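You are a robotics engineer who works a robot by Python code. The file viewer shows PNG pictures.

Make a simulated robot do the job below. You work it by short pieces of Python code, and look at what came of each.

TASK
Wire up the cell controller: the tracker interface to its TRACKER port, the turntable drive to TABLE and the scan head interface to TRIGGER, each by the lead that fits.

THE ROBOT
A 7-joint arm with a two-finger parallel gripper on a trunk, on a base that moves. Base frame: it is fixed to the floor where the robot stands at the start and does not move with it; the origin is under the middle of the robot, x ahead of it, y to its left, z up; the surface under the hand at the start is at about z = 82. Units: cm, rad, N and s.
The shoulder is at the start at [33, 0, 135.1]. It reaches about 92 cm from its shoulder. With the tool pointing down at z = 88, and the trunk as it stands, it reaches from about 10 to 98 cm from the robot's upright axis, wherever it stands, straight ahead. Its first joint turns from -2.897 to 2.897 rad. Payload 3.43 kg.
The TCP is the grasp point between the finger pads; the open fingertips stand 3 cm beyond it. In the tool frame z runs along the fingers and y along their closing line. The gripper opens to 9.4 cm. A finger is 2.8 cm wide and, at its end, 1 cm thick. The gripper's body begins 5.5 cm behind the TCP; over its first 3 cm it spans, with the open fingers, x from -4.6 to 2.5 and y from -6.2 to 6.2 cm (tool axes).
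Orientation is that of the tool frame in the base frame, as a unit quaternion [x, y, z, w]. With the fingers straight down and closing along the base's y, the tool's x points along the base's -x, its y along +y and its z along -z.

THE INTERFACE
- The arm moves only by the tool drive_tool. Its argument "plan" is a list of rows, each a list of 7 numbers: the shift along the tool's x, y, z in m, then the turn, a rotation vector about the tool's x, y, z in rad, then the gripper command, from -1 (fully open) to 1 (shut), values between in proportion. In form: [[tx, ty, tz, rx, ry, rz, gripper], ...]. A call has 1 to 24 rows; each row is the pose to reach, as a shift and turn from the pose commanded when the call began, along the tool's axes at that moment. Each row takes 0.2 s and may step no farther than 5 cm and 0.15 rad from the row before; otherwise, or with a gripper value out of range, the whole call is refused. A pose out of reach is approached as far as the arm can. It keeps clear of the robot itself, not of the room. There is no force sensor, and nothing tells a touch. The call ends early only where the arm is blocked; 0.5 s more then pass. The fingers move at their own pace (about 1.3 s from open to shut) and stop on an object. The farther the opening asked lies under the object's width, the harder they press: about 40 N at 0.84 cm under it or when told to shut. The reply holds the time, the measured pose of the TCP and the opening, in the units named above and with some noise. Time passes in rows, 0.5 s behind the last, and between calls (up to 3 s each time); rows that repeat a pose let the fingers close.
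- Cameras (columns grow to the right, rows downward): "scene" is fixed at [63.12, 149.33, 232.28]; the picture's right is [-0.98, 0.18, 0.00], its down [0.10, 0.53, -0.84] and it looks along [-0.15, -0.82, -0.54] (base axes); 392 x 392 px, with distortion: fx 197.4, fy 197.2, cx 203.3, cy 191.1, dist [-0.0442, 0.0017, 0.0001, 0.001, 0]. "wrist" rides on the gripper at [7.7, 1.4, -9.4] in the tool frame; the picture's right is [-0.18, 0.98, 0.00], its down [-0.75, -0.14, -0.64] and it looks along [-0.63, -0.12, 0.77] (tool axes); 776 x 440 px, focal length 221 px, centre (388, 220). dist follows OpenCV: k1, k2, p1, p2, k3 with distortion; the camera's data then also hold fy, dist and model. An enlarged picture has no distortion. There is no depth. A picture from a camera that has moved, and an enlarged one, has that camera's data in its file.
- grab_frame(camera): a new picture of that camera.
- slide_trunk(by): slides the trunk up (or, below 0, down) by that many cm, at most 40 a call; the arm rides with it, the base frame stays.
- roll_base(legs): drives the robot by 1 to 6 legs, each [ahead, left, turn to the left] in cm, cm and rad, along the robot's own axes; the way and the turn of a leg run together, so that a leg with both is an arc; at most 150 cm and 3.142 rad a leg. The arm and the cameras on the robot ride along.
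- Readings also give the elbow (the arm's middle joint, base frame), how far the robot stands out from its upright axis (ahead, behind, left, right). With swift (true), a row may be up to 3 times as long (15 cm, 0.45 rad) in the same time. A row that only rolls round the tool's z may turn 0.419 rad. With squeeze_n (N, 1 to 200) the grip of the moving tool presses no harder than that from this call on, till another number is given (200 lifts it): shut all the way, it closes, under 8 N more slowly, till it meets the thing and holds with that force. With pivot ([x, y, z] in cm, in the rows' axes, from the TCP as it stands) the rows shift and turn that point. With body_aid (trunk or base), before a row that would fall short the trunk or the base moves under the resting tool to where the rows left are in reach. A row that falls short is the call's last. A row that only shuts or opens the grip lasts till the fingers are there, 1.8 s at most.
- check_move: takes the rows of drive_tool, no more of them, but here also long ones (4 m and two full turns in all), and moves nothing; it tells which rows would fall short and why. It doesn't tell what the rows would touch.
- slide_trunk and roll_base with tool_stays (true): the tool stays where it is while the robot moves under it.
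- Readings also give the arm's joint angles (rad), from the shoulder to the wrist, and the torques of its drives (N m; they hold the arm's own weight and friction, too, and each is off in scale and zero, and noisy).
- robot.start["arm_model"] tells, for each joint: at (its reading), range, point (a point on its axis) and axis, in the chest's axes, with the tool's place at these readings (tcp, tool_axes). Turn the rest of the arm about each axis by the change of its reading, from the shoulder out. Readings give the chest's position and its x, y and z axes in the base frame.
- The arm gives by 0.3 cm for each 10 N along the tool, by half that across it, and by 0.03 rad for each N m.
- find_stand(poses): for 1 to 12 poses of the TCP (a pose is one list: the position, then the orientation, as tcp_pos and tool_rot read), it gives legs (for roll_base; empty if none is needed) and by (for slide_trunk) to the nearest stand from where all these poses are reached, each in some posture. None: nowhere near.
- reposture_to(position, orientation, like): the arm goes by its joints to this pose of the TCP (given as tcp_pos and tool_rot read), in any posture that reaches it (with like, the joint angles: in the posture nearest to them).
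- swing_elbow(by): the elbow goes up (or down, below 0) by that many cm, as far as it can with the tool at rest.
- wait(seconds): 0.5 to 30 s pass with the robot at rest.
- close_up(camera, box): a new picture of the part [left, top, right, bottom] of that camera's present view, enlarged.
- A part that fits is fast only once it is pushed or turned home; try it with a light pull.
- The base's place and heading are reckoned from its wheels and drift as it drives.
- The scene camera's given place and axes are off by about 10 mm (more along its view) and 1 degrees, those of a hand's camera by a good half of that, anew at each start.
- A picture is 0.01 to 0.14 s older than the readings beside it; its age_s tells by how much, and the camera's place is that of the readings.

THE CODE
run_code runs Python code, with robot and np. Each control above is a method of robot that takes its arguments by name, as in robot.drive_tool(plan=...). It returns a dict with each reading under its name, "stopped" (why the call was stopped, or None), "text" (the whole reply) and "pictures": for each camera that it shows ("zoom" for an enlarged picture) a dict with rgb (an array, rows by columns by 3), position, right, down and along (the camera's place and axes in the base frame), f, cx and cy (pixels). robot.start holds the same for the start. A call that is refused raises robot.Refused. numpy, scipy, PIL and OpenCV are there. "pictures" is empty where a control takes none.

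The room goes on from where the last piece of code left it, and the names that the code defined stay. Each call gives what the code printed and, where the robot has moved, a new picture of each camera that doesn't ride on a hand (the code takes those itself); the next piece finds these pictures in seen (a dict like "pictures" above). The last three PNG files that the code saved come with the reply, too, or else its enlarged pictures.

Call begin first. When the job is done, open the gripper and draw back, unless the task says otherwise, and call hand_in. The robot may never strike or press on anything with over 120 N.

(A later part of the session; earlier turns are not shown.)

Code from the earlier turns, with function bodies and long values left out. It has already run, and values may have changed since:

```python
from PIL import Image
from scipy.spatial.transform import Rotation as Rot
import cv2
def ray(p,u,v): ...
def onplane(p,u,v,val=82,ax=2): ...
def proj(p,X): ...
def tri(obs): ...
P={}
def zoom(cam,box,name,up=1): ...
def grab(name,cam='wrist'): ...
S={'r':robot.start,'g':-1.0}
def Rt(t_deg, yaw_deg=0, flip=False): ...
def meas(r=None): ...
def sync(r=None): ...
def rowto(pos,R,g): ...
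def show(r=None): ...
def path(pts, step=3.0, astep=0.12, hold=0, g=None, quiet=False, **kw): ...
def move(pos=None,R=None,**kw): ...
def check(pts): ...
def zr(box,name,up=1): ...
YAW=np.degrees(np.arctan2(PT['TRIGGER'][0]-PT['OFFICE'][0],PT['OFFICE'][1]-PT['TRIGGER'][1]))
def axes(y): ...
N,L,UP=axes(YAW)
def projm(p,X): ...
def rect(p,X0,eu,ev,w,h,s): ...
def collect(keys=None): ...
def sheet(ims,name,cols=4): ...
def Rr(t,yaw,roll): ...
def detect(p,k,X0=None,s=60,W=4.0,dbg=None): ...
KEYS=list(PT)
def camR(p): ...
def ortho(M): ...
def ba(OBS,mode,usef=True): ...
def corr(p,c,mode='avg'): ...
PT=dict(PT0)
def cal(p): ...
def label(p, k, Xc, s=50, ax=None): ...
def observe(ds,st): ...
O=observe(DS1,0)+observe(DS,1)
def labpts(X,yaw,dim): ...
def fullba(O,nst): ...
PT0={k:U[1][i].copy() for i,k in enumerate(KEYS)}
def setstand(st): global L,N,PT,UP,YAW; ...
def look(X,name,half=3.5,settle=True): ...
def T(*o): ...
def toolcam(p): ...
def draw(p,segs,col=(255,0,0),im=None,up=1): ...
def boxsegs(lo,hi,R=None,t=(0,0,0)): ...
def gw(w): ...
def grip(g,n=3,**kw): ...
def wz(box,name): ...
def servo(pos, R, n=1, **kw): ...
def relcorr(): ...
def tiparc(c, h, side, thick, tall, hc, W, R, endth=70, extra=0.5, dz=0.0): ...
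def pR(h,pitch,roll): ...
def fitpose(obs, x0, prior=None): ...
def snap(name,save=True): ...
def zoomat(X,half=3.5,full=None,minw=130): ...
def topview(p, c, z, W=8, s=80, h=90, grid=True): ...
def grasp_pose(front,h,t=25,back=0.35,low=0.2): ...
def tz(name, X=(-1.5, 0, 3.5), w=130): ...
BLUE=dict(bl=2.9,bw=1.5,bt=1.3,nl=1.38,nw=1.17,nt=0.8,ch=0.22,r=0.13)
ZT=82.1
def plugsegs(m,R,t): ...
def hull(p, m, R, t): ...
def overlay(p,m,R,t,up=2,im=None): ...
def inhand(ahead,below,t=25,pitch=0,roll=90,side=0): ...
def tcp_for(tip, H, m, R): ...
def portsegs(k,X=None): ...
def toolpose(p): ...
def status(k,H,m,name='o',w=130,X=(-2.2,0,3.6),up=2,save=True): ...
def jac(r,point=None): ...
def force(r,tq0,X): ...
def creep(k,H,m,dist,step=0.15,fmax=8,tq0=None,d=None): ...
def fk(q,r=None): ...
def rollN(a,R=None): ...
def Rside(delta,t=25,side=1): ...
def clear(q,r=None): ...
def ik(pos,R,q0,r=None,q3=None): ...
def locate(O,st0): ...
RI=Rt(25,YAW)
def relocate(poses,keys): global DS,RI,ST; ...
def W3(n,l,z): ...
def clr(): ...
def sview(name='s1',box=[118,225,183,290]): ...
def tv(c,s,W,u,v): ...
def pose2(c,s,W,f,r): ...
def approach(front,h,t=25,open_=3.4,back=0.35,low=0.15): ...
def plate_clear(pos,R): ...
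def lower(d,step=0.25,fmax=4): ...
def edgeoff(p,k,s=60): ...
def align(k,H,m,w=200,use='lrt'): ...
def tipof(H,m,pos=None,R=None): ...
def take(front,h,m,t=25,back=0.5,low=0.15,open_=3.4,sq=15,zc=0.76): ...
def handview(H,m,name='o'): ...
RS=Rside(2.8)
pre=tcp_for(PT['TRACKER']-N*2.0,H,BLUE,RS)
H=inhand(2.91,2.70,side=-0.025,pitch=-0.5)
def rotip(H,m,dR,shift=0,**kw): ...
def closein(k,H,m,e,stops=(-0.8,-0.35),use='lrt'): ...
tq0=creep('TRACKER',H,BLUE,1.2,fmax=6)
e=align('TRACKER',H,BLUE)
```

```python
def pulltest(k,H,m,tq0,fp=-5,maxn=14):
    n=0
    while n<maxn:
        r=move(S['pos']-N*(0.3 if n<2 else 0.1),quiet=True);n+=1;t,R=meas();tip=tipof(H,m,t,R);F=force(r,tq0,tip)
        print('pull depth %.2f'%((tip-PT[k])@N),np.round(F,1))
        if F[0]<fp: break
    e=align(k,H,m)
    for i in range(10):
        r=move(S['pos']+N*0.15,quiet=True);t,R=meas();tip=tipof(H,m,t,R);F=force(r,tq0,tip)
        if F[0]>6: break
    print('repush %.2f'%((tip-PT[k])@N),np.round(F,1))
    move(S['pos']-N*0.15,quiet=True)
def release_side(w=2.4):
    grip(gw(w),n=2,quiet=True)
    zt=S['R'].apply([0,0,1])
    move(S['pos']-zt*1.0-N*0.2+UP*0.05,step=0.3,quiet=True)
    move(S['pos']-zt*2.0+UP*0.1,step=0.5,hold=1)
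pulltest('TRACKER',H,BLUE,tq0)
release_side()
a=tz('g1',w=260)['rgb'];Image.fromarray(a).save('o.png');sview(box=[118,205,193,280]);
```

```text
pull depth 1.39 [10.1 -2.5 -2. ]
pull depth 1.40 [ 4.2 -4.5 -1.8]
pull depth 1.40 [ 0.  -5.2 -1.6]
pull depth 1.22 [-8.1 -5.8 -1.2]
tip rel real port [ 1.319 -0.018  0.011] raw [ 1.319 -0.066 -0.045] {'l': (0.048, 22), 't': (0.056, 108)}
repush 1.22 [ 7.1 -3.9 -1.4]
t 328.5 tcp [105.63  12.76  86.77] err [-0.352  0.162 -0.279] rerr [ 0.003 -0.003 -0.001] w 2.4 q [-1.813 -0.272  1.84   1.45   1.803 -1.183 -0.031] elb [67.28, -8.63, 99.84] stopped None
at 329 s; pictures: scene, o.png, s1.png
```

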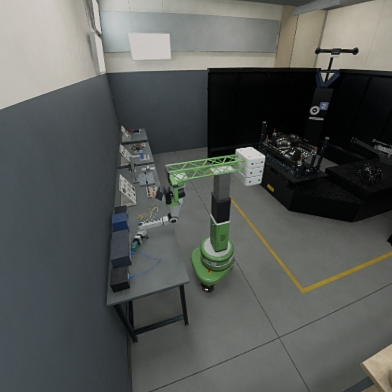

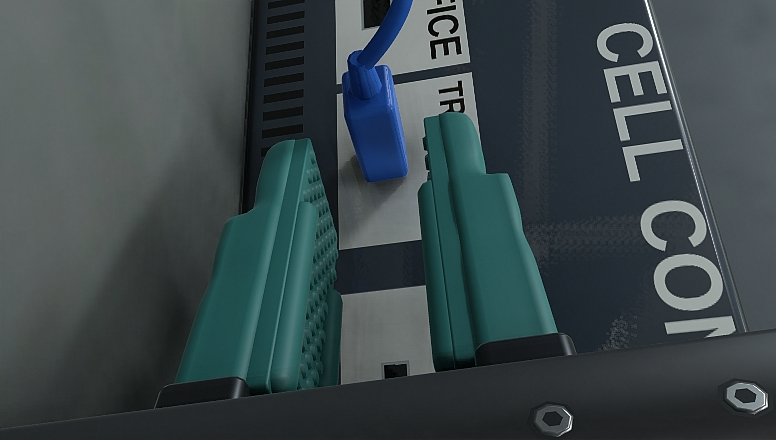

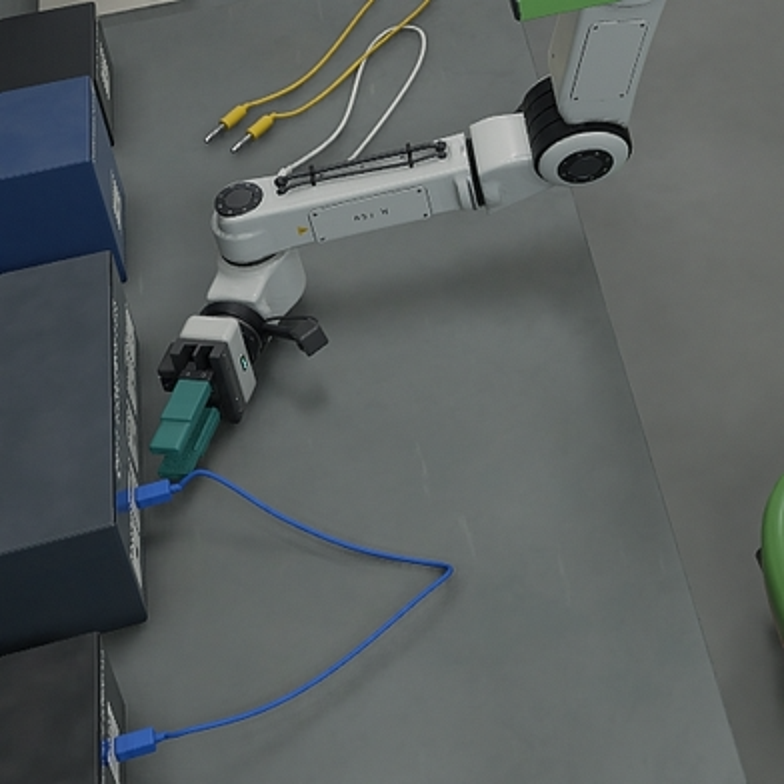

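```python
def seatview(k,m,roll=0,half=3.2):
    S['r']=robot.wait(seconds=0.5)
    p=zoomat(PT[k]-N*1.5,half)
    if p is None: print('no view');return
    p=cal(p);dl,du,o=edgeoff(p,k);print(k,o,'view',np.degrees(np.arccos((PT[k]-p['position'])@N/np.linalg.norm(PT[k]-p['position']))))
    h=[o[e][0] for e in'lr' if e in o and o[e][1]>15];v=[o[e][0] for e in'tb' if e in o and o[e][1]>15]
    X=PT[k]-L*(np.mean(h) if h else 0)-UP*(np.mean(v) if v else 0)
    im=cv2.resize(p['rgb'],None,fx=2,fy=2,interpolation=cv2.INTER_CUBIC)
    hh=((hull(p,m,pR(YAW,0,roll),X)*2-.5)*16).astype(np.int32);cv2.polylines(im,[hh],True,(255,255,0),1,cv2.LINE_AA,4)
    im=draw(p,portsegs(k,X)[-4:],(0,255,255),im,2);P['seat'+k]=p;return im
move(S['pos']-N*2+UP*1.5,step=0.7,quiet=True)
move(S['pos']-N*3+UP*7,step=1.5,quiet=True)
move(W3(99,0,96),RI,step=2,astep=0.1,quiet=True);clr()
grip(gw(8),n=0,quiet=True)
move(W3(101,2,95),Rt(10,YAW+70),hold=1);clr()
a=seatview('TRACKER',BLUE);Image.fromarray(a).save('o.png');snap('gf');
```

```text
{'wrist': 27.6, 'fore': 14.7, 'elbow': 8.9, 'wN': 94.8}
t 338.9 tcp [99.59 15.25 94.88] err [-0.27  -0.011 -0.12 ] rerr [ 0.004 -0.007  0.005] w 7.98 q [-2.203 -0.569  1.576  2.121  0.689 -1.852 -0.255] elb [76.3, -11.67, 103.52] stopped None
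{'wrist': 29.0, 'fore': 19.5, 'elbow': 14.5, 'wN': 106.3}
TRACKER {'r': (-0.035, 80), 't': (-0.055, 6), 'b': (-0.057, 30)} view 54.65551736495591
at 339 s; pictures: scene, o.png, gf.png
```

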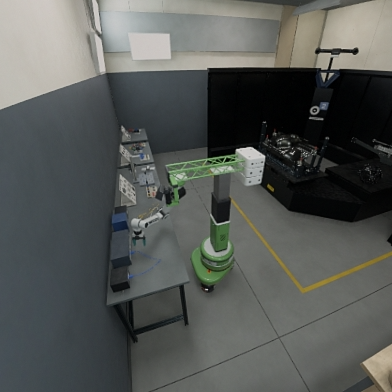

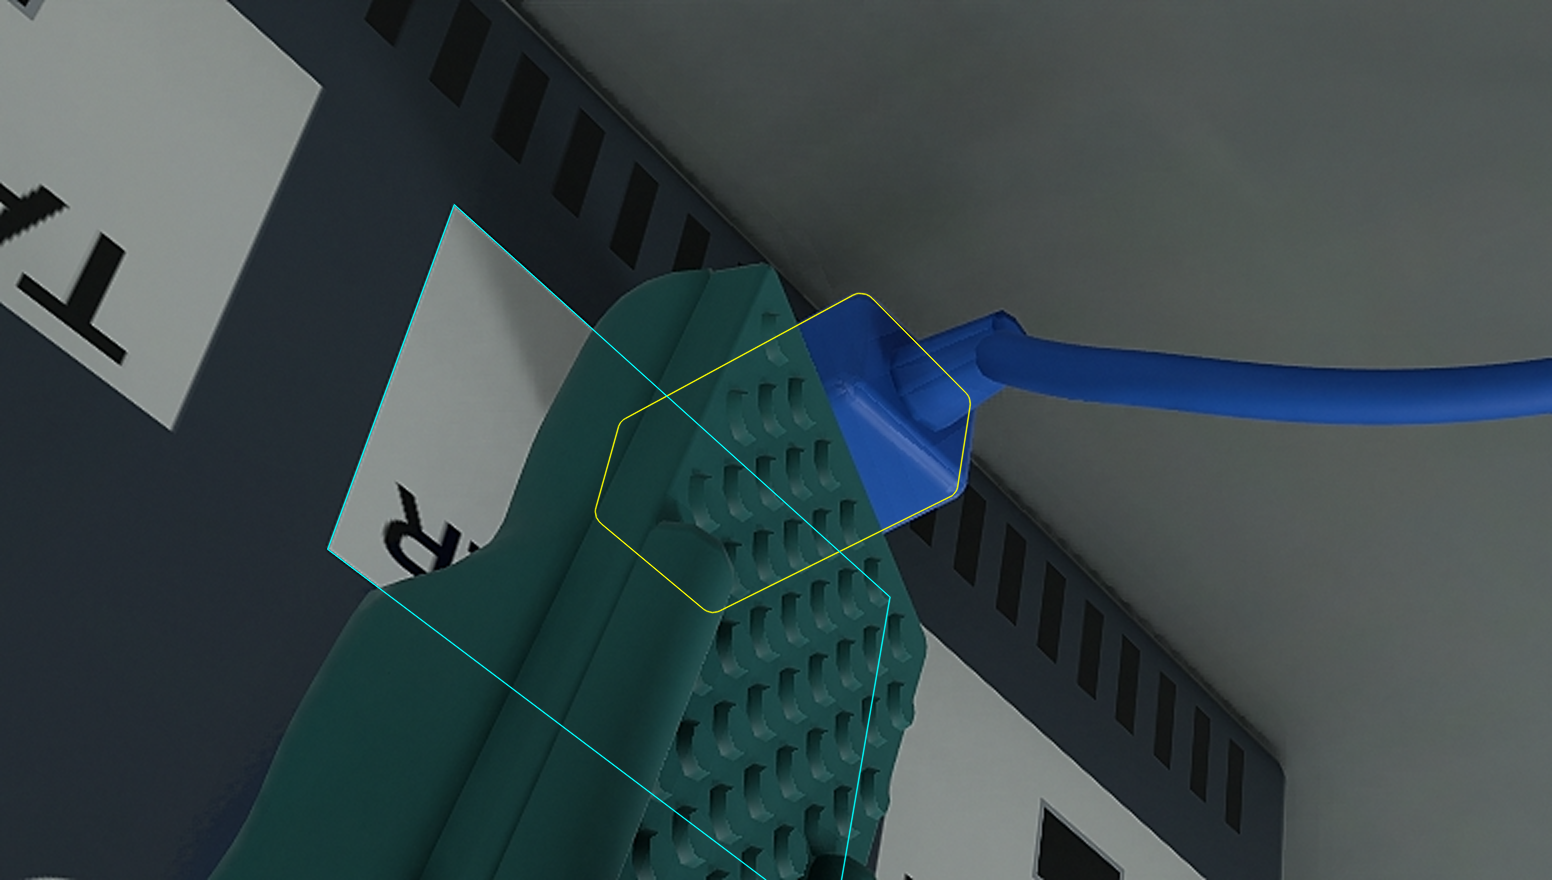

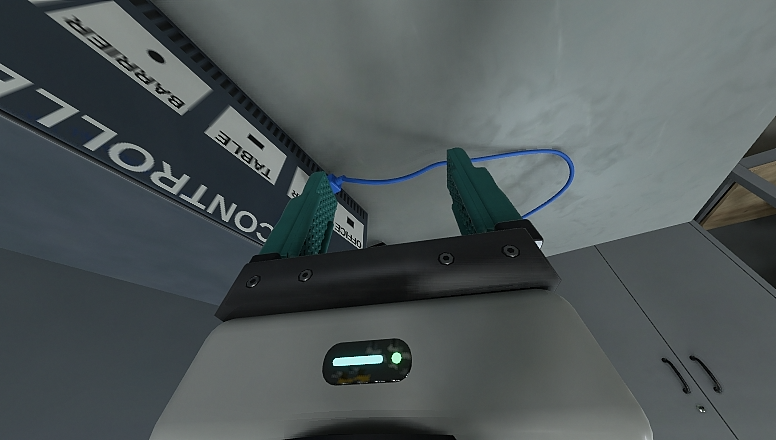

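```python
move(W3(94,-2,101),Rt(30,YAW),step=2,astep=0.1,hold=1);clr()
grip(gw(4),n=0,quiet=True)
r=robot.roll_base(legs=[[0,-34,0]]);print(r['text'],r['stopped']);sync(r)
print(np.array(r['chest position'])@N,np.array(r['chest position'])@L)
snap('gf');sview(box=[105,170,185,250]);
```

```text
t 342.5 tcp [ 93.14  10.3  100.79] err [-0.307 -0.076 -0.21 ] rerr [ 0.007 -0.003  0.005] w 7.98 q [-1.571 -0.415  0.881  2.515 -0.049 -1.854  0.777] elb [64.49, -12.1, 99.71] stopped None
{'wrist': 29.5, 'fore': 16.3, 'elbow': 10.8, 'wN': 89.5}
t: 346.5
tcp_pos: [98.01, -25.61, 100.99]
tool_rot: [-0.06, 0.964, 0.015, 0.258]
width: 4.0
joint angles: [-1.58, -0.407, 0.888, 2.51, -0.056, -1.864, 0.77]
joint torques: [0.24, -1.35, 3.34, 8.04, -1.12, 0.44, 0.17]
elbow: [69.04, -47.57, 99.68]
trunk travel left (down, up): [-54.2, 6.8]
robot x, y, heading: [31.51, -39.85, 0.131]
stands out: [70.1, 45.0, 34.3, 34.3]
chest position: [64.71, -35.48, 134.68]
chest axes: [[0.9918, 0.128, -0.0001], [-0.128, 0.9918, -0.0002], [0.0001, 0.0002, 1.0]] None
59.48374084636058 -43.67950405994798
at 347 s; pictures: scene, gf.png, s1.png
```

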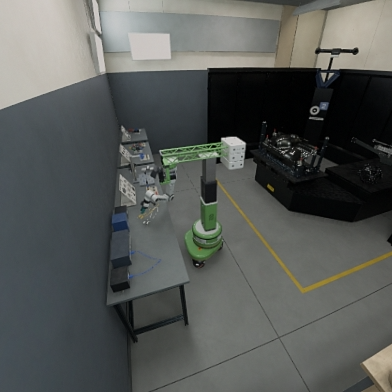

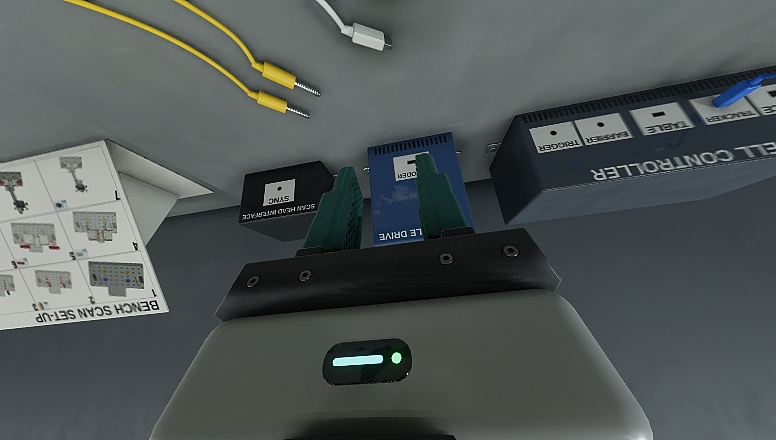

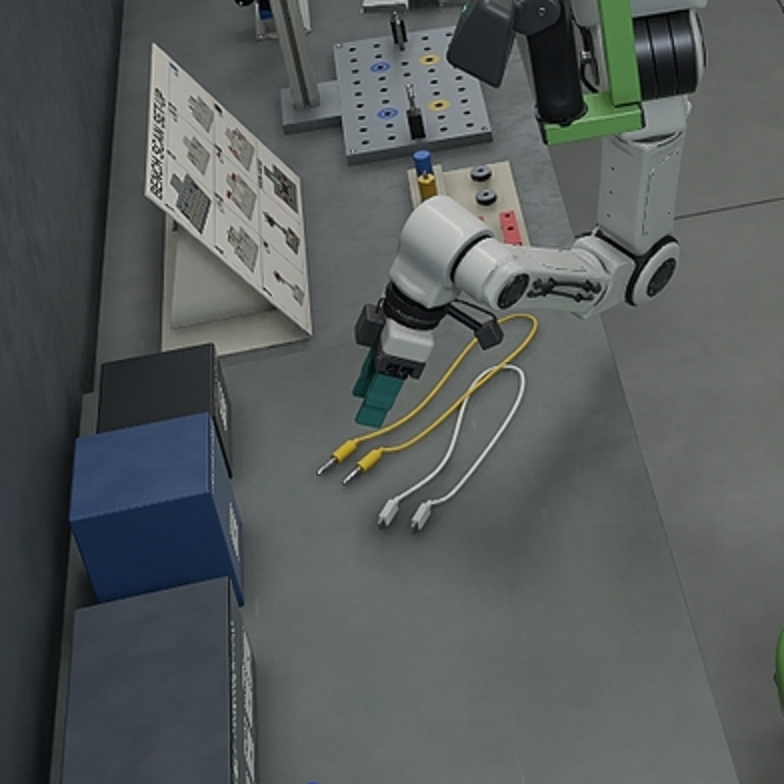

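```python
grip(-1.0,n=0,quiet=True)
DS=[];ks=['TABLE','BARRIER','TRIGGER','ENC','SYNC']
for pos,R in[(W3(100,-36,95),Rt(40,YAW)),(W3(102,-46,96),Rt(45,YAW)),(W3(104,-57,93),Rt(35,YAW)),(W3(102,-50,96),Rr(45,-10,20)),(W3(103,-35,91),Rt(30,YAW)),(W3(100,-25,96),Rr(50,20,-20)),(W3(102,-15,92),Rt(35,YAW))]:
    r=move(pos,R,step=2.5,astep=0.1,hold=1,quiet=True)
    if r['stopped']: break
    print(list(collect(ks)),{k:float(v) for k,v in clear(r['joint angles']).items()},np.round(r['joint angles'],2))
O4=observe(DS,2);print([(o['v'][1],o['k'],np.round(o['off'],2).tolist(),o['lab'] is not None) for o in O4])
snap('gf');
```

```text
['TABLE', 'BARRIER', 'TRIGGER', 'ENC', 'SYNC'] {'wrist': 20.3, 'fore': 12.5, 'elbow': 10.4, 'wN': 92.8} [-1.58 -0.4   0.83  2.22 -0.21 -1.46  0.83]
['TRIGGER', 'ENC', 'SYNC'] {'wrist': 19.8, 'fore': 14.6, 'elbow': 13.9, 'wN': 93.5} [-1.43 -0.61  0.88  2.24 -0.07 -1.23  0.8 ]
['ENC', 'SYNC'] {'wrist': 20.6, 'fore': 18.0, 'elbow': 17.9, 'wN': 98.1} [-1.48 -0.77  1.11  2.12  0.33 -1.18  0.65]
['SYNC'] {'wrist': 19.6, 'fore': 12.3, 'elbow': 10.7, 'wN': 93.1} [-1.27 -0.42  0.85  2.2  -0.26 -1.36  1.18]
['BARRIER', 'TRIGGER', 'ENC'] {'wrist': 20.0, 'fore': 11.7, 'elbow': 9.1, 'wN': 98.5} [-1.8  -0.22  1.19  2.04 -0.1  -1.53  0.64]
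['TABLE', 'BARRIER', 'TRIGGER', 'ENC'] {'wrist': 17.9, 'fore': 11.5, 'elbow': 10.4, 'wN': 90.8} [-1.89 -0.39  0.88  2.13 -0.37 -1.31  0.56]
['TABLE', 'BARRIER', 'TRIGGER', 'ENC', 'SYNC'] {'wrist': 20.2, 'fore': 13.9, 'elbow': 12.2, 'wN': 95.7} [-1.73  0.41  1.12  1.69 -0.68 -1.32  0.52]
[(0, 'TABLE', [0.26, -0.05], True), (0, 'BARRIER', [0.27, -0.04], True), (0, 'TRIGGER', [0.3, -0.03], True), (0, 'ENC', [0.35, -0.02], True), (0, 'SYNC', [0.46, 0.03], False), (1, 'TRIGGER', [0.53, -0.2], True), (1, 'ENC', [0.44, -0.17], True), (1, 'SYNC', [0.4, -0.12], True), (2, 'ENC', [0.42, -0.08], True), (2, 'SYNC', [0.35, -0.04], True), (3, 'SYNC', [0.46, -0.01], False), (4, 'BARRIER', [0.38, -0.01], True), (4, 'TRIGGER', [0.4, -0.01], True), (4, 'ENC', [0.45, 0.0], True), (5, 'TABLE', [0.23, -0.07], True), (5, 'BARRIER', [0.22, -0.06], False), (5, 'TRIGGER', [0.24, -0.06], True), (5, 'ENC', [0.24, -0.03], True), (6, 'TABLE', [0.39, -0.02], False), (6, 'BARRIER', [0.37, -0.0], False), (6, 'TRIGGER', [0.37, -0.0], True), (6, 'ENC', [0.35, 0.0], True)]
at 363 s; pictures: scene, gf.png
```

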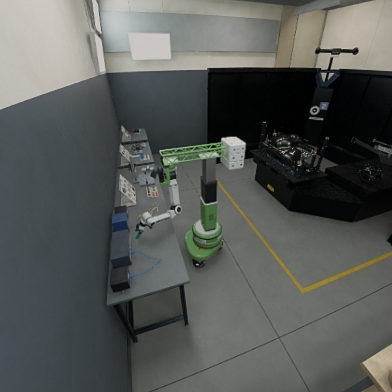

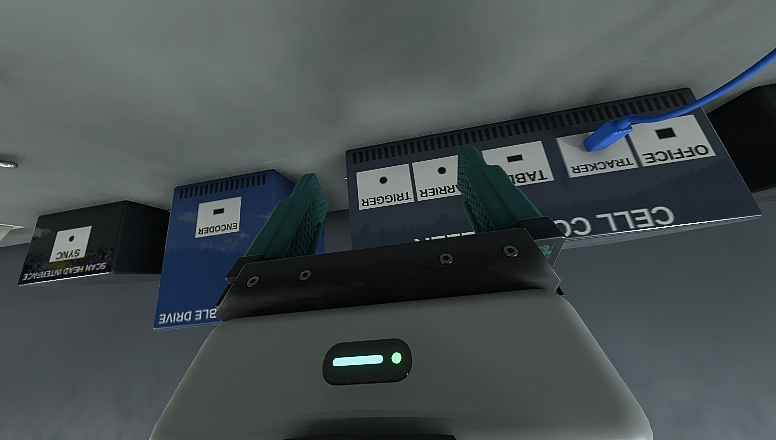

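```python
U,SD,s=fullba(O+O4,3)
print('cal',U[0][:3],U[0][3:]*1e3);print(np.c_[U[1],SD[1]]);print('yaw',U[2],SD[2],'dim',U[3]);print(U[4],SD[4])
# keep the camera calibration that the blue insertions proved; take the refined port places
for k in('ENC','SYNC'): PT0[k]=U[1][KEYS.index(k)]-(U[1][3:6].mean(0)-np.mean([PT0[j] for j in KEYS[3:6]],0))
ST=locate(O4,U[4][2]);setstand(ST);RI=Rt(25,YAW);print(YAW,{k:np.round([v@N,v@L,v[2]],2).tolist() for k,v in PT.items()})
CW=W3(93.5,-37,82.8);CY=W3(100,-49.5,82.7)
move(W3(99,-36,94),Rt(8,20),step=2.5,astep=0.1,hold=1);look(CW,'w1',5);snap('gf');
```

```text
cal [ 0.052  0.89  -0.858] [-8.601  2.822  1.064  1.293]
[[107.23   44.164  86.552   0.061   0.051   0.084]
 [107.867  25.063  86.54    0.056   0.046   0.083]
 [108.691  19.112  86.541   0.055   0.045   0.083]
 [109.656  12.17   86.538   0.055   0.045   0.083]
 [110.608   5.236  86.54    0.055   0.045   0.083]
 [111.422  -0.702  86.541   0.055   0.046   0.083]
 [115.147 -20.403  86.54    0.061   0.053   0.084]
 [119.295 -43.094  86.538   0.075   0.067   0.086]]
yaw [7.891 7.847 7.816 7.724] [0.097 0.051 0.086 0.16 ] dim [2.809 2.817 1.401]
[[ 0.     0.     0.     0.     0.     0.   ]
 [ 0.064 -0.071 -0.006  0.    -0.    -0.003]
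 [ 0.375 -0.568  0.025  0.001 -0.001 -0.003]] [[0.    0.    0.    0.    0.    0.   ]
 [0.044 0.075 0.032 0.001 0.001 0.001]
 [0.05  0.067 0.035 0.001 0.001 0.001]]
stand [ 0.429 -0.762  0.01 ] [ 0.55   0.019 -5.76 ] sd [0.03  0.027 0.025] 0.36564561653913824 n 22 med 0.3295051767254862
7.559988451564288 {'DATA': [112.62, 28.86, 86.58], 'OFFICE': [110.63, 9.85, 86.56], 'TRACKER': [110.64, 3.84, 86.55], 'TABLE': [110.64, -3.17, 86.55], 'BARRIER': [110.63, -10.16, 86.55], 'TRIGGER': [110.63, -16.16, 86.55], 'ENC': [111.61, -36.18, 86.53], 'SYNC': [112.6, -59.23, 86.52]}
t 365.5 tcp [102.7  -22.82  93.9 ] err [-0.176 -0.158 -0.1  ] rerr [ 0.006 -0.004  0.002] w 9.41 q [-1.34   0.349  1.183  2.016 -0.337 -1.979 -0.227] elb [69.41, -22.03, 100.45] stopped None
at 366 s; pictures: scene, w1.png, gf.png
```

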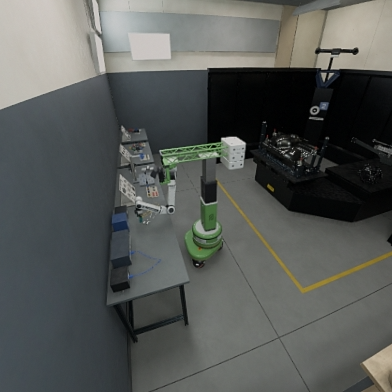

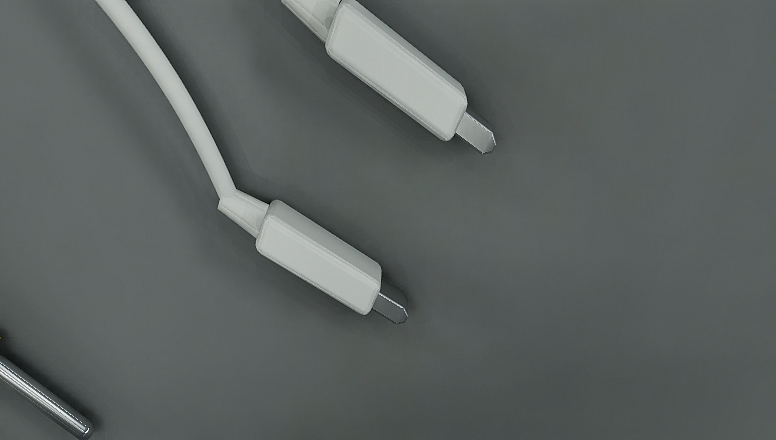

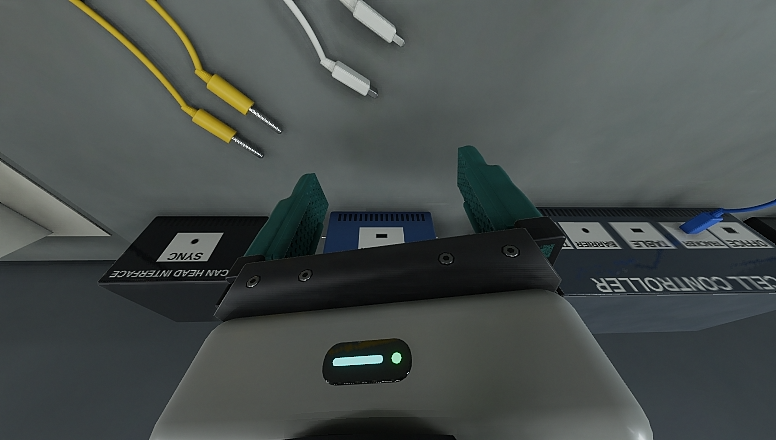

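```python
CW=onplane(P['w1'],370,160,82.8);CY=onplane(cal(P['gf']),228,112,82.7);print(CW,CW@N,CW@L,CY,CY@N,CY@L)
look(CY,'y1',5,settle=False)
move(W3(94,-40,92),Rt(30,-25),step=2.5,astep=0.1,hold=1);look(CW,'w2',3.5);look(CY,'y2',4.5,settle=False)
move(W3(97,-47,93),Rt(25,-20),step=2.5,astep=0.1,hold=1);look(CY,'y3',4.5);look(CW,'w3',3.5,settle=False)
move(W3(99,-42,94),Rt(25,60),step=2.5,astep=0.1,hold=1);look(CW,'w4',3.5);look(CY,'y4',4.5,settle=False);clr()
sheet([P[n]['rgb'] for n in('w1','w2','w3','w4')],'sw',2);sheet([P[n]['rgb'] for n in('y1','y2','y3','y4')],'sy',2)
hs=[topview(P[n],CW,83.6,10,70) for n in('w1','w4')];sheet(hs,'sh',2)
```

```text
[ 97.598 -24.834  82.8  ] 93.48282274165838 -37.458988868020135 [104.124 -36.491  82.7  ] 98.41799168939502 -49.87288401772021
t 368.2 tcp [ 98.44 -27.26  91.87] err [-0.005  0.025 -0.13 ] rerr [ 0.006 -0.004 -0.   ] w 9.41 q [-2.059  0.548  1.963  2.124 -0.74  -1.375  0.435] elb [57.0, -18.71, 102.3] stopped None
t 370.1 tcp [102.24 -33.64  93.02] err [-0.1   0.19  0.02] rerr [-0.001 -0.004 -0.001] w 9.41 q [-1.838  0.325  1.838  2.152 -0.478 -1.613  0.267] elb [63.36, -24.04, 99.37] stopped None
not in view w3
t 373.8 tcp [103.57 -28.58  93.9 ] err [-0.095  0.03  -0.1  ] rerr [-0.002 -0.003  0.003] w 9.41 q [-1.918 -0.019  1.874  2.204  0.367 -1.895 -0.702] elb [68.67, -35.67, 97.81] stopped None
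not in view y4
{'wrist': 25.6, 'fore': 14.4, 'elbow': 8.5, 'wN': 98.5}
Traceback (most recent call last):
  File "code71", line 7, in <module>
    sheet([P[n]['rgb'] for n in('w1','w2','w3','w4')],'sw',2);sheet([P[n]['rgb'] for n in('y1','y2','y3','y4')],'sy',2)
           ~^^^
KeyError: 'w3'
at 374 s; pictures: scene, y2.png, y3.png, w4.png
```

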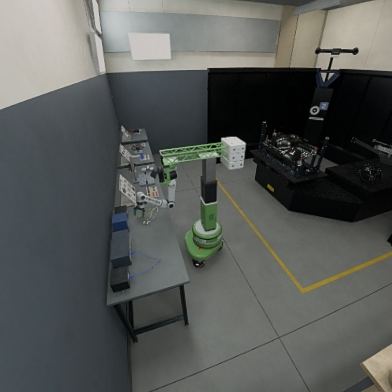

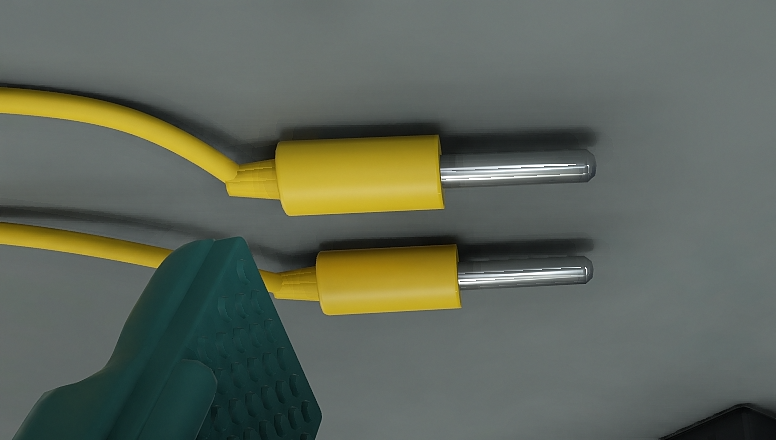

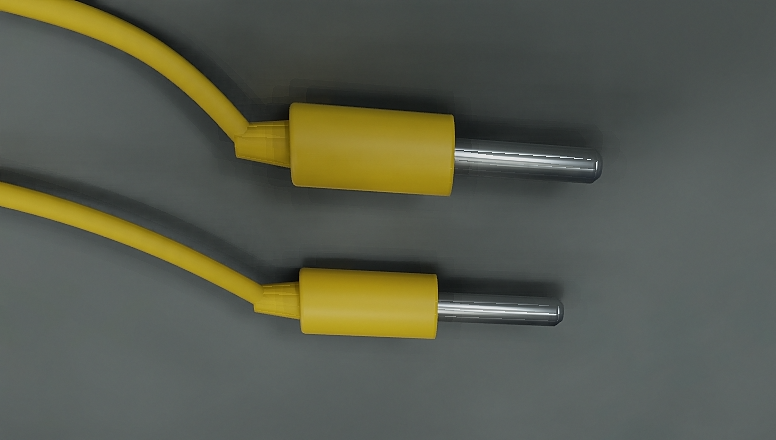

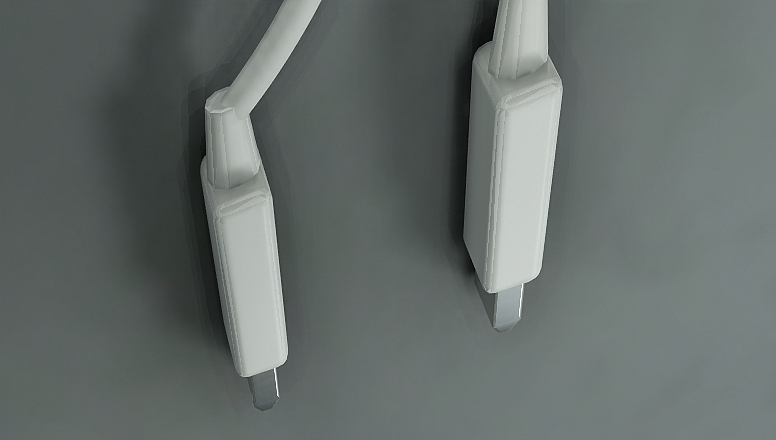

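```python
sheet([P[n]['rgb'] for n in('w1','w2','w4','y1')],'sw',2)
hs=[topview(P[n],CW,83.6,10,80) for n in('w1','w4')];sheet(hs,'sh',2)
```

```text
at 374 s; pictures: sw.png, sh.png
```

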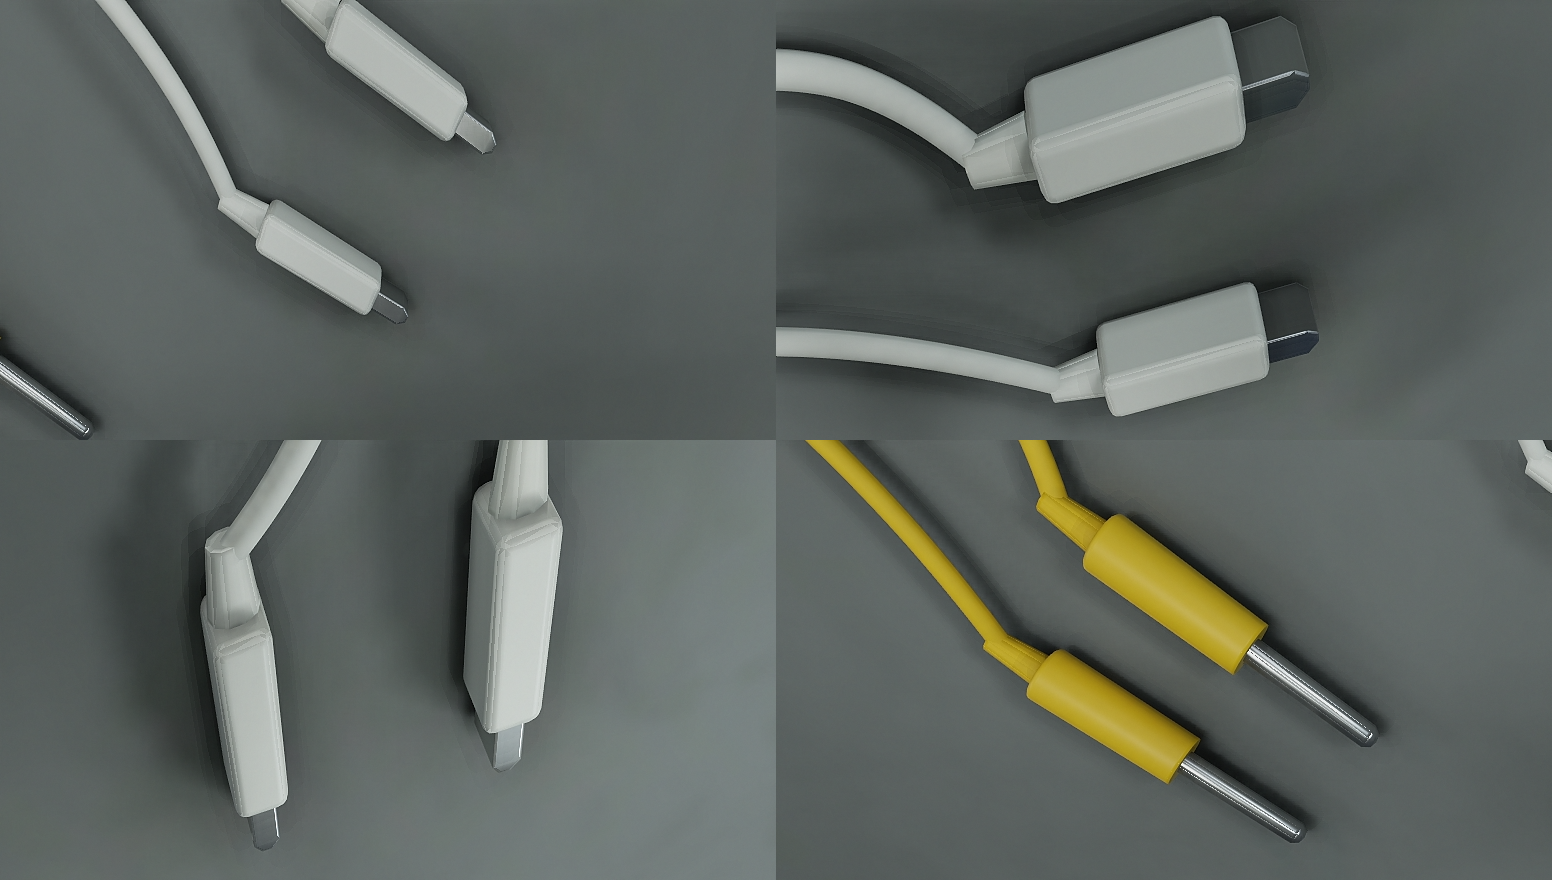

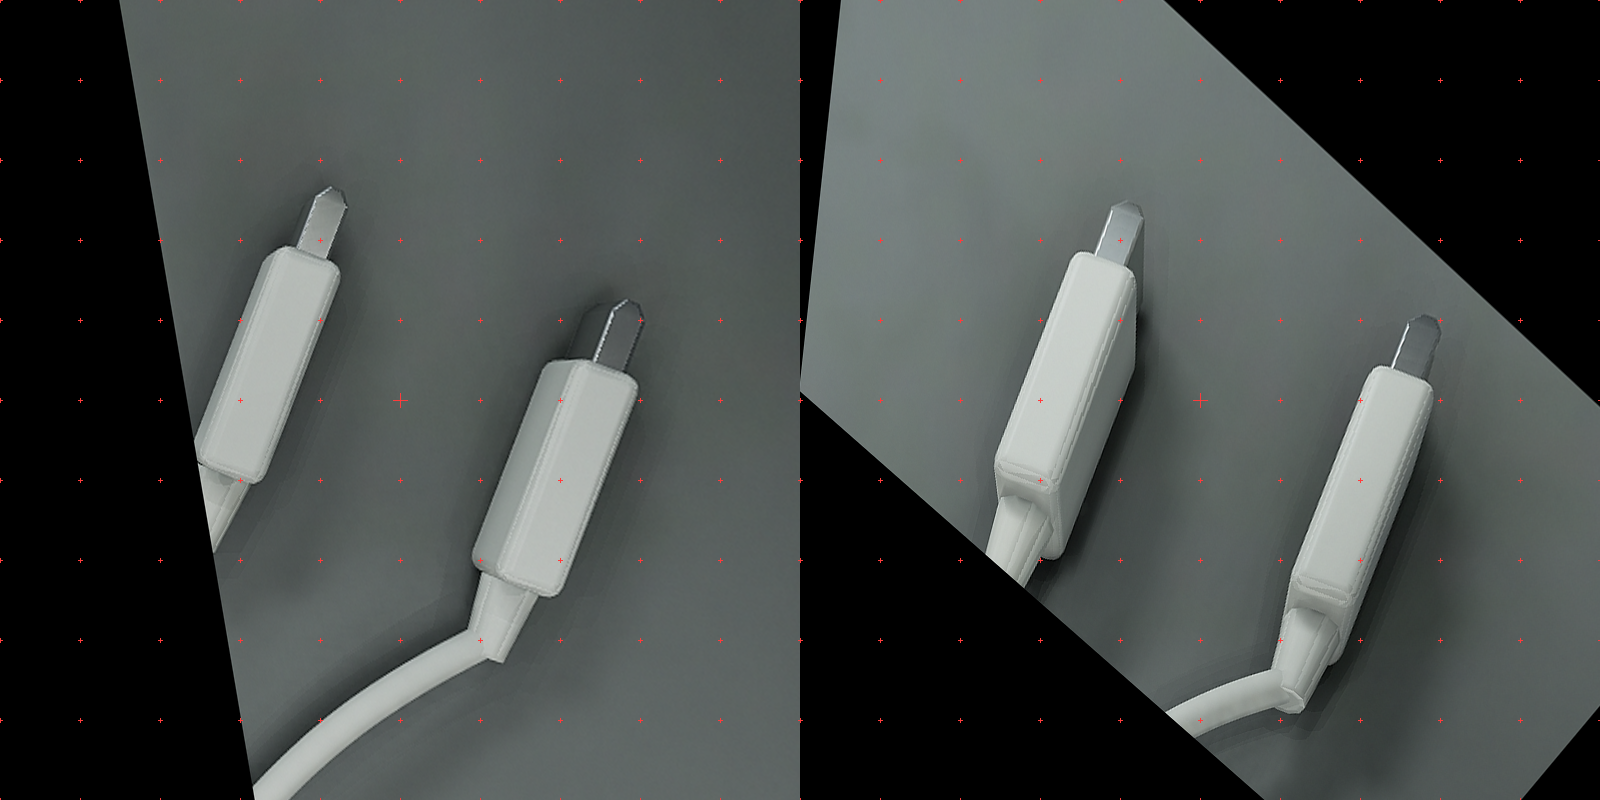

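```python
a=T(('w1',495,136),('w4',521,317),('w2',518,72));b=T(('w1',483,153),('w4',495,326),('w2',523,105))
a2=T(('w1',407,309),('w4',279,398),('w2',531,331));b2=T(('w1',398,323),('w4',254,404),('w2',532,354))
for top,uv in((a,(505,16)),(a2,(521,283))):
    o,d=ray(P['w2'],*uv);s=((top-o)[:2]@d[:2])/(d[:2]@d[:2]);print('bottom',o+d*s)
WHITE=dict(bl=2.9,bw=1.6,bt=0.8,nl=1.0,nw=1.2,nt=0.45,ch=0.2,r=0.13)
fWL,hWL=pose2(CW,80,10,(312,256),(228,472));fWR,hWR=pose2(CW,80,10,(610,369),(526,585))
ims=[]
for n in('w1','w2','w4'):
    im=overlay(P[n],WHITE,pR(hWL,0,90),np.r_[fWL,ZT+.8]);im=overlay(P[n],WHITE,pR(hWR,0,90),np.r_[fWR,ZT+.8],im=im);ims.append(im[:,400:1150])
sheet(ims[1:],'sh',2)
yt1=T(('y1',597,303),('y2',596,166),('y3',602,165));yt2=T(('y1',527,397),('y2',593,269),('y3',563,312))
ys1=T(('y1',474,207),('y2',441,171),('y3',454,154));ys2=T(('y1',407,319),('y2',459,276),('y3',438,306))
yr1=T(('y1',326,100),('y2',280,178),('y3',290,145));yr2=T(('y1',266,231),('y2',320,283),('y3',301,301))
print(np.linalg.norm(yt1-ys1),np.linalg.norm(ys1-yr1),np.linalg.norm(yt2-ys2),np.linalg.norm(ys2-yr2), 'dia',83*((ys1-P['y3']['position'])@P['y3']['along'])/P['y3']['f'],37*((ys1-P['y3']['position'])@P['y3']['along'])/P['y3']['f'])
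```

```text
[ 96.556 -22.247  83.433] [-1.3 -4.1 -3.7  4.9  0.6 -2.1]
[ 96.926 -22.395  83.439] [ 0.4 -1.3 -2.7  4.1 -3.1 -1.8]
[100.292 -23.665  83.417] [-1.7 -1.9 -1.3  3.   1.2 -1.6]
[100.683 -23.846  83.422] [-1.8 -0.5 -0.6  3.8 -0.3 -3. ]
bottom [ 96.556 -22.245  82.262]
bottom [100.29  -23.676  82.279]
front [ 96.498 -23.034] heading 68.7 len 2.9
front [100.223 -24.447] heading 68.7 len 2.9
[105.422 -32.255  82.651] [ 0.8 -0.8 -1.3 -0.9  0.8  2.6]
[108.507 -34.627  82.617] [-0.7  0.4 -1.1 -0.7  1.4 -0.1]
[103.481 -34.521  82.74 ] [ 0.5  0.8 -0.8  0.2  0.1 -0.6]
[106.561 -36.887  82.739] [ 0.7  1.2 -1.1  0.4  0.  -1.1]
[101.744 -37.02   82.605] [-3.4 -0.6  0.1 -0.8  2.2 -0.8]
[104.822 -39.376  82.634] [-1.   0.7 -0.6 -0.1  0.9 -1. ]
2.985063151333332 3.04654753527734 2.9851515805814026 3.0377581355645638 dia 1.5880938642516036 0.7079454575579438
at 374 s; pictures: sh.png
```

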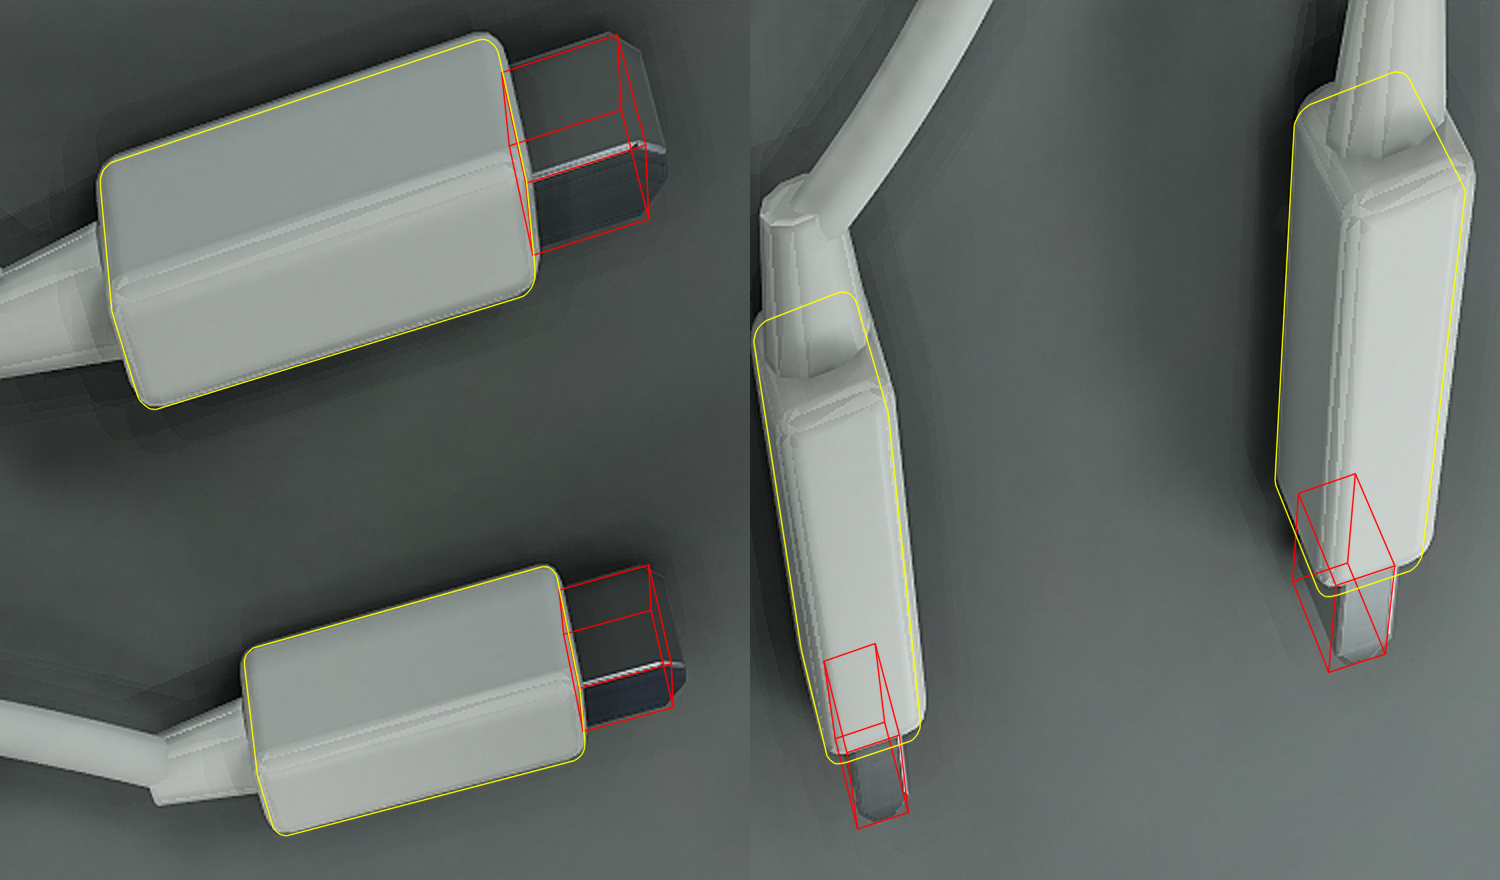

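```python
WHITE=dict(bl=2.9,bw=1.6,bt=0.85,nl=0.97,nw=1.2,nt=0.45,ch=0.2,r=0.13);ZT=82.06
move(W3(92,-48,104),Rt(25,YAW+40),step=2.5,astep=0.1,hold=1)
r=robot.swing_elbow(by=12);S['r']=r;show()
move(W3(82,-55,104),Rt(15,YAW+20),step=2.5,astep=0.1,hold=1);clr()
p=cal(snap('gf'))
def mapview(p,n,l,W=60,s=15,z=82.3):
    im=rect(p,W3(n,l,z),-L,-N,W,W,s).copy()
    for a in range(int(np.ceil((n-W/2)/10))*10,int(n+W/2)+1,10):
        for b in range(int(np.ceil((l-W/2)/10))*10,int(l+W/2)+1,10):
            uv=(int((l-b+W/2)*s),int((n-a+W/2)*s));cv2.drawMarker(im,uv,(255,60,60),cv2.MARKER_CROSS,8,1);cv2.putText(im,'%d,%d'%(a,b),(uv[0]+3,uv[1]-3),0,.35,(255,120,120),1,cv2.LINE_AA)
    return im
Image.fromarray(mapview(p,88,-58)).save('o.png')
```

```text
t 377.5 tcp [ 98.29 -34.6  102.38] err [ 0.775  0.879 -1.62 ] rerr [0.    0.002 0.032] w 9.41 q [-1.33  -0.309  1.321  2.562  0.627 -2.011 -0.248] elb [67.24, -46.36, 98.99] stopped None
t 377.9 tcp [ 98.29 -34.58 102.36] err [ 0.775  0.899 -1.64 ] rerr [0.    0.002 0.032] w 9.41 q [-1.332 -0.309  1.321  2.56   0.627 -2.012 -0.248] elb [67.24, -46.36, 98.99] stopped None
t 378.3 tcp [ 98.24 -34.59 102.38] err [ 9.717  9.144 -1.62 ] rerr [ 0.11  -0.136  0.38 ] w 9.41 q [-1.326 -0.311  1.319  2.56   0.628 -2.011 -0.251] elb [67.07, -46.33, 99.1] stopped None
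{'wrist': 34.5, 'fore': 18.7, 'elbow': 10.0, 'wN': 92.2}
at 378 s; pictures: scene, gf.png, o.png
```

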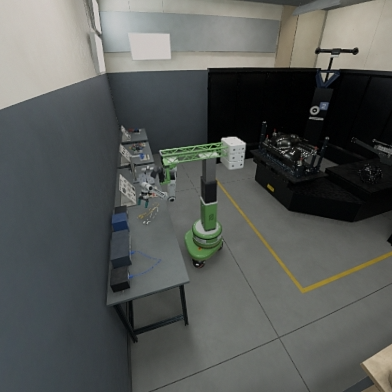

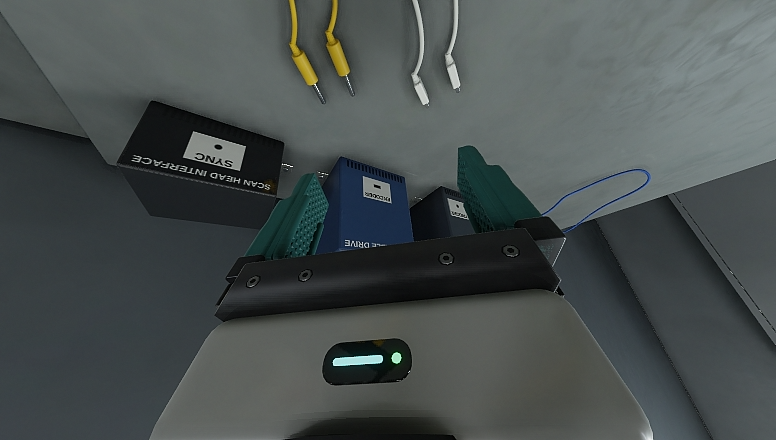

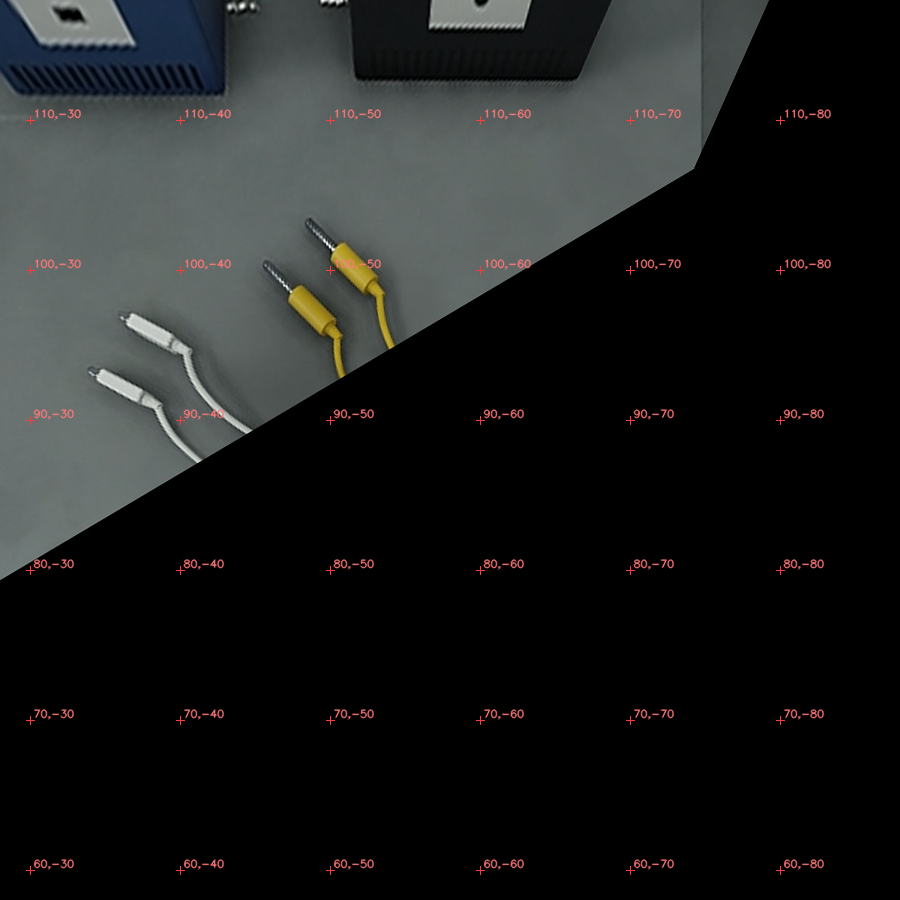

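```python
print(S['r']['text'][-400:]);sync()
def path(pts,step=3.0,astep=0.12,hold=0,g=None,quiet=False,**kw):
    if g is not None: S['g']=g
    seq=[];p0,R0=S['pos'],S['R']
    for p1,R1 in pts:
        p1=p0 if p1 is None else np.array(p1,float);R1=R0 if R1 is None else R1
        rv=(R0.inv()*R1).as_rotvec()
        n=max(1,int(np.ceil(max(np.linalg.norm(p1-p0)/step,np.linalg.norm(rv)/astep))))
        for i in range(1,n+1): seq.append((p0+(p1-p0)*i/n,R0*Rot.from_rotvec(rv*i/n)))
        p0,R0=p1,R1
    seq+= [seq[-1]]*hold
    while seq:
        ch,seq=seq[:24],seq[24:]
        r=robot.drive_tool(plan=[[float(x) for x in rowto(p,R,S['g'])] for p,R in ch],**kw)
        S['r']=r;S['pos'],S['R']=ch[-1]
        tail=r['text'].split('chest axes')[-1].split('\n',1)[1:]
        if r['stopped'] or tail or np.linalg.norm(meas()[0]-S['pos'])>1.8:
            print('STOPPED',r['stopped'],tail);show();sync();raise RuntimeError('move fell short')
    if not quiet: show()
    return r
move(W3(97,-36,95),Rt(30,YAW+20),step=2,astep=0.1,hold=1);clr()
r=robot.swing_elbow(by=10);S['r']=r;show();clr()
move(W3(97,-22,95),Rt(30,YAW+20),step=2,astep=0.1,hold=1);clr()
p=zoom('scene',[132,196,167,231],'s1',2)
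```

```text
rm can: row 1 (row 1: joint 4, 6 at its end (1 is at the shoulder); short by 2.2 cm and 0.07 rad)
joints allow a turn about the tool's z of: [3.142, -2.793]
trunk travel left (down, up): [-54.2, 6.8]
robot x, y, heading: [31.5, -39.8, 0.131]
stands out: [72.2, 45.0, 34.3, 34.3]
chest position: [64.69, -35.54, 134.61]
chest axes: [[0.9918, 0.128, -0.0001], [-0.128, 0.9918, 0.0], [0.0001, 0.0, 1.0]]
t 380.4 tcp [101.12 -23.3   94.93] err [ 0.227 -0.375 -0.07 ] rerr [-0.001 -0.002  0.001] w 9.41 q [-1.3   -0.295  0.782  2.321  0.084 -1.593  0.267] elb [66.49, -43.91, 98.15] stopped None
{'wrist': 25.5, 'fore': 14.3, 'elbow': 9.5, 'wN': 93.7}
t 382.0 tcp [101.13 -23.34  94.94] err [ 0.237 -0.415 -0.06 ] rerr [-0.002 -0.004 -0.001] w 9.41 q [-1.85  -0.841  0.916  2.353  0.23  -1.389  0.899] elb [77.86, -58.53, 108.43] stopped None
{'wrist': 23.1, 'fore': 19.6, 'elbow': 19.3, 'wN': 94.7}
t 383.7 tcp [99.61 -9.33 95.03] err [ 0.559 -0.283  0.03 ] rerr [-0.001  0.001 -0.009] w 9.41 q [-2.339 -0.62   1.162  2.194  0.126 -1.606  1.025] elb [82.44, -45.58, 103.55] stopped None
{'wrist': 22.9, 'fore': 16.3, 'elbow': 14.5, 'wN': 94.9}
at 384 s; pictures: scene, s1.png
```

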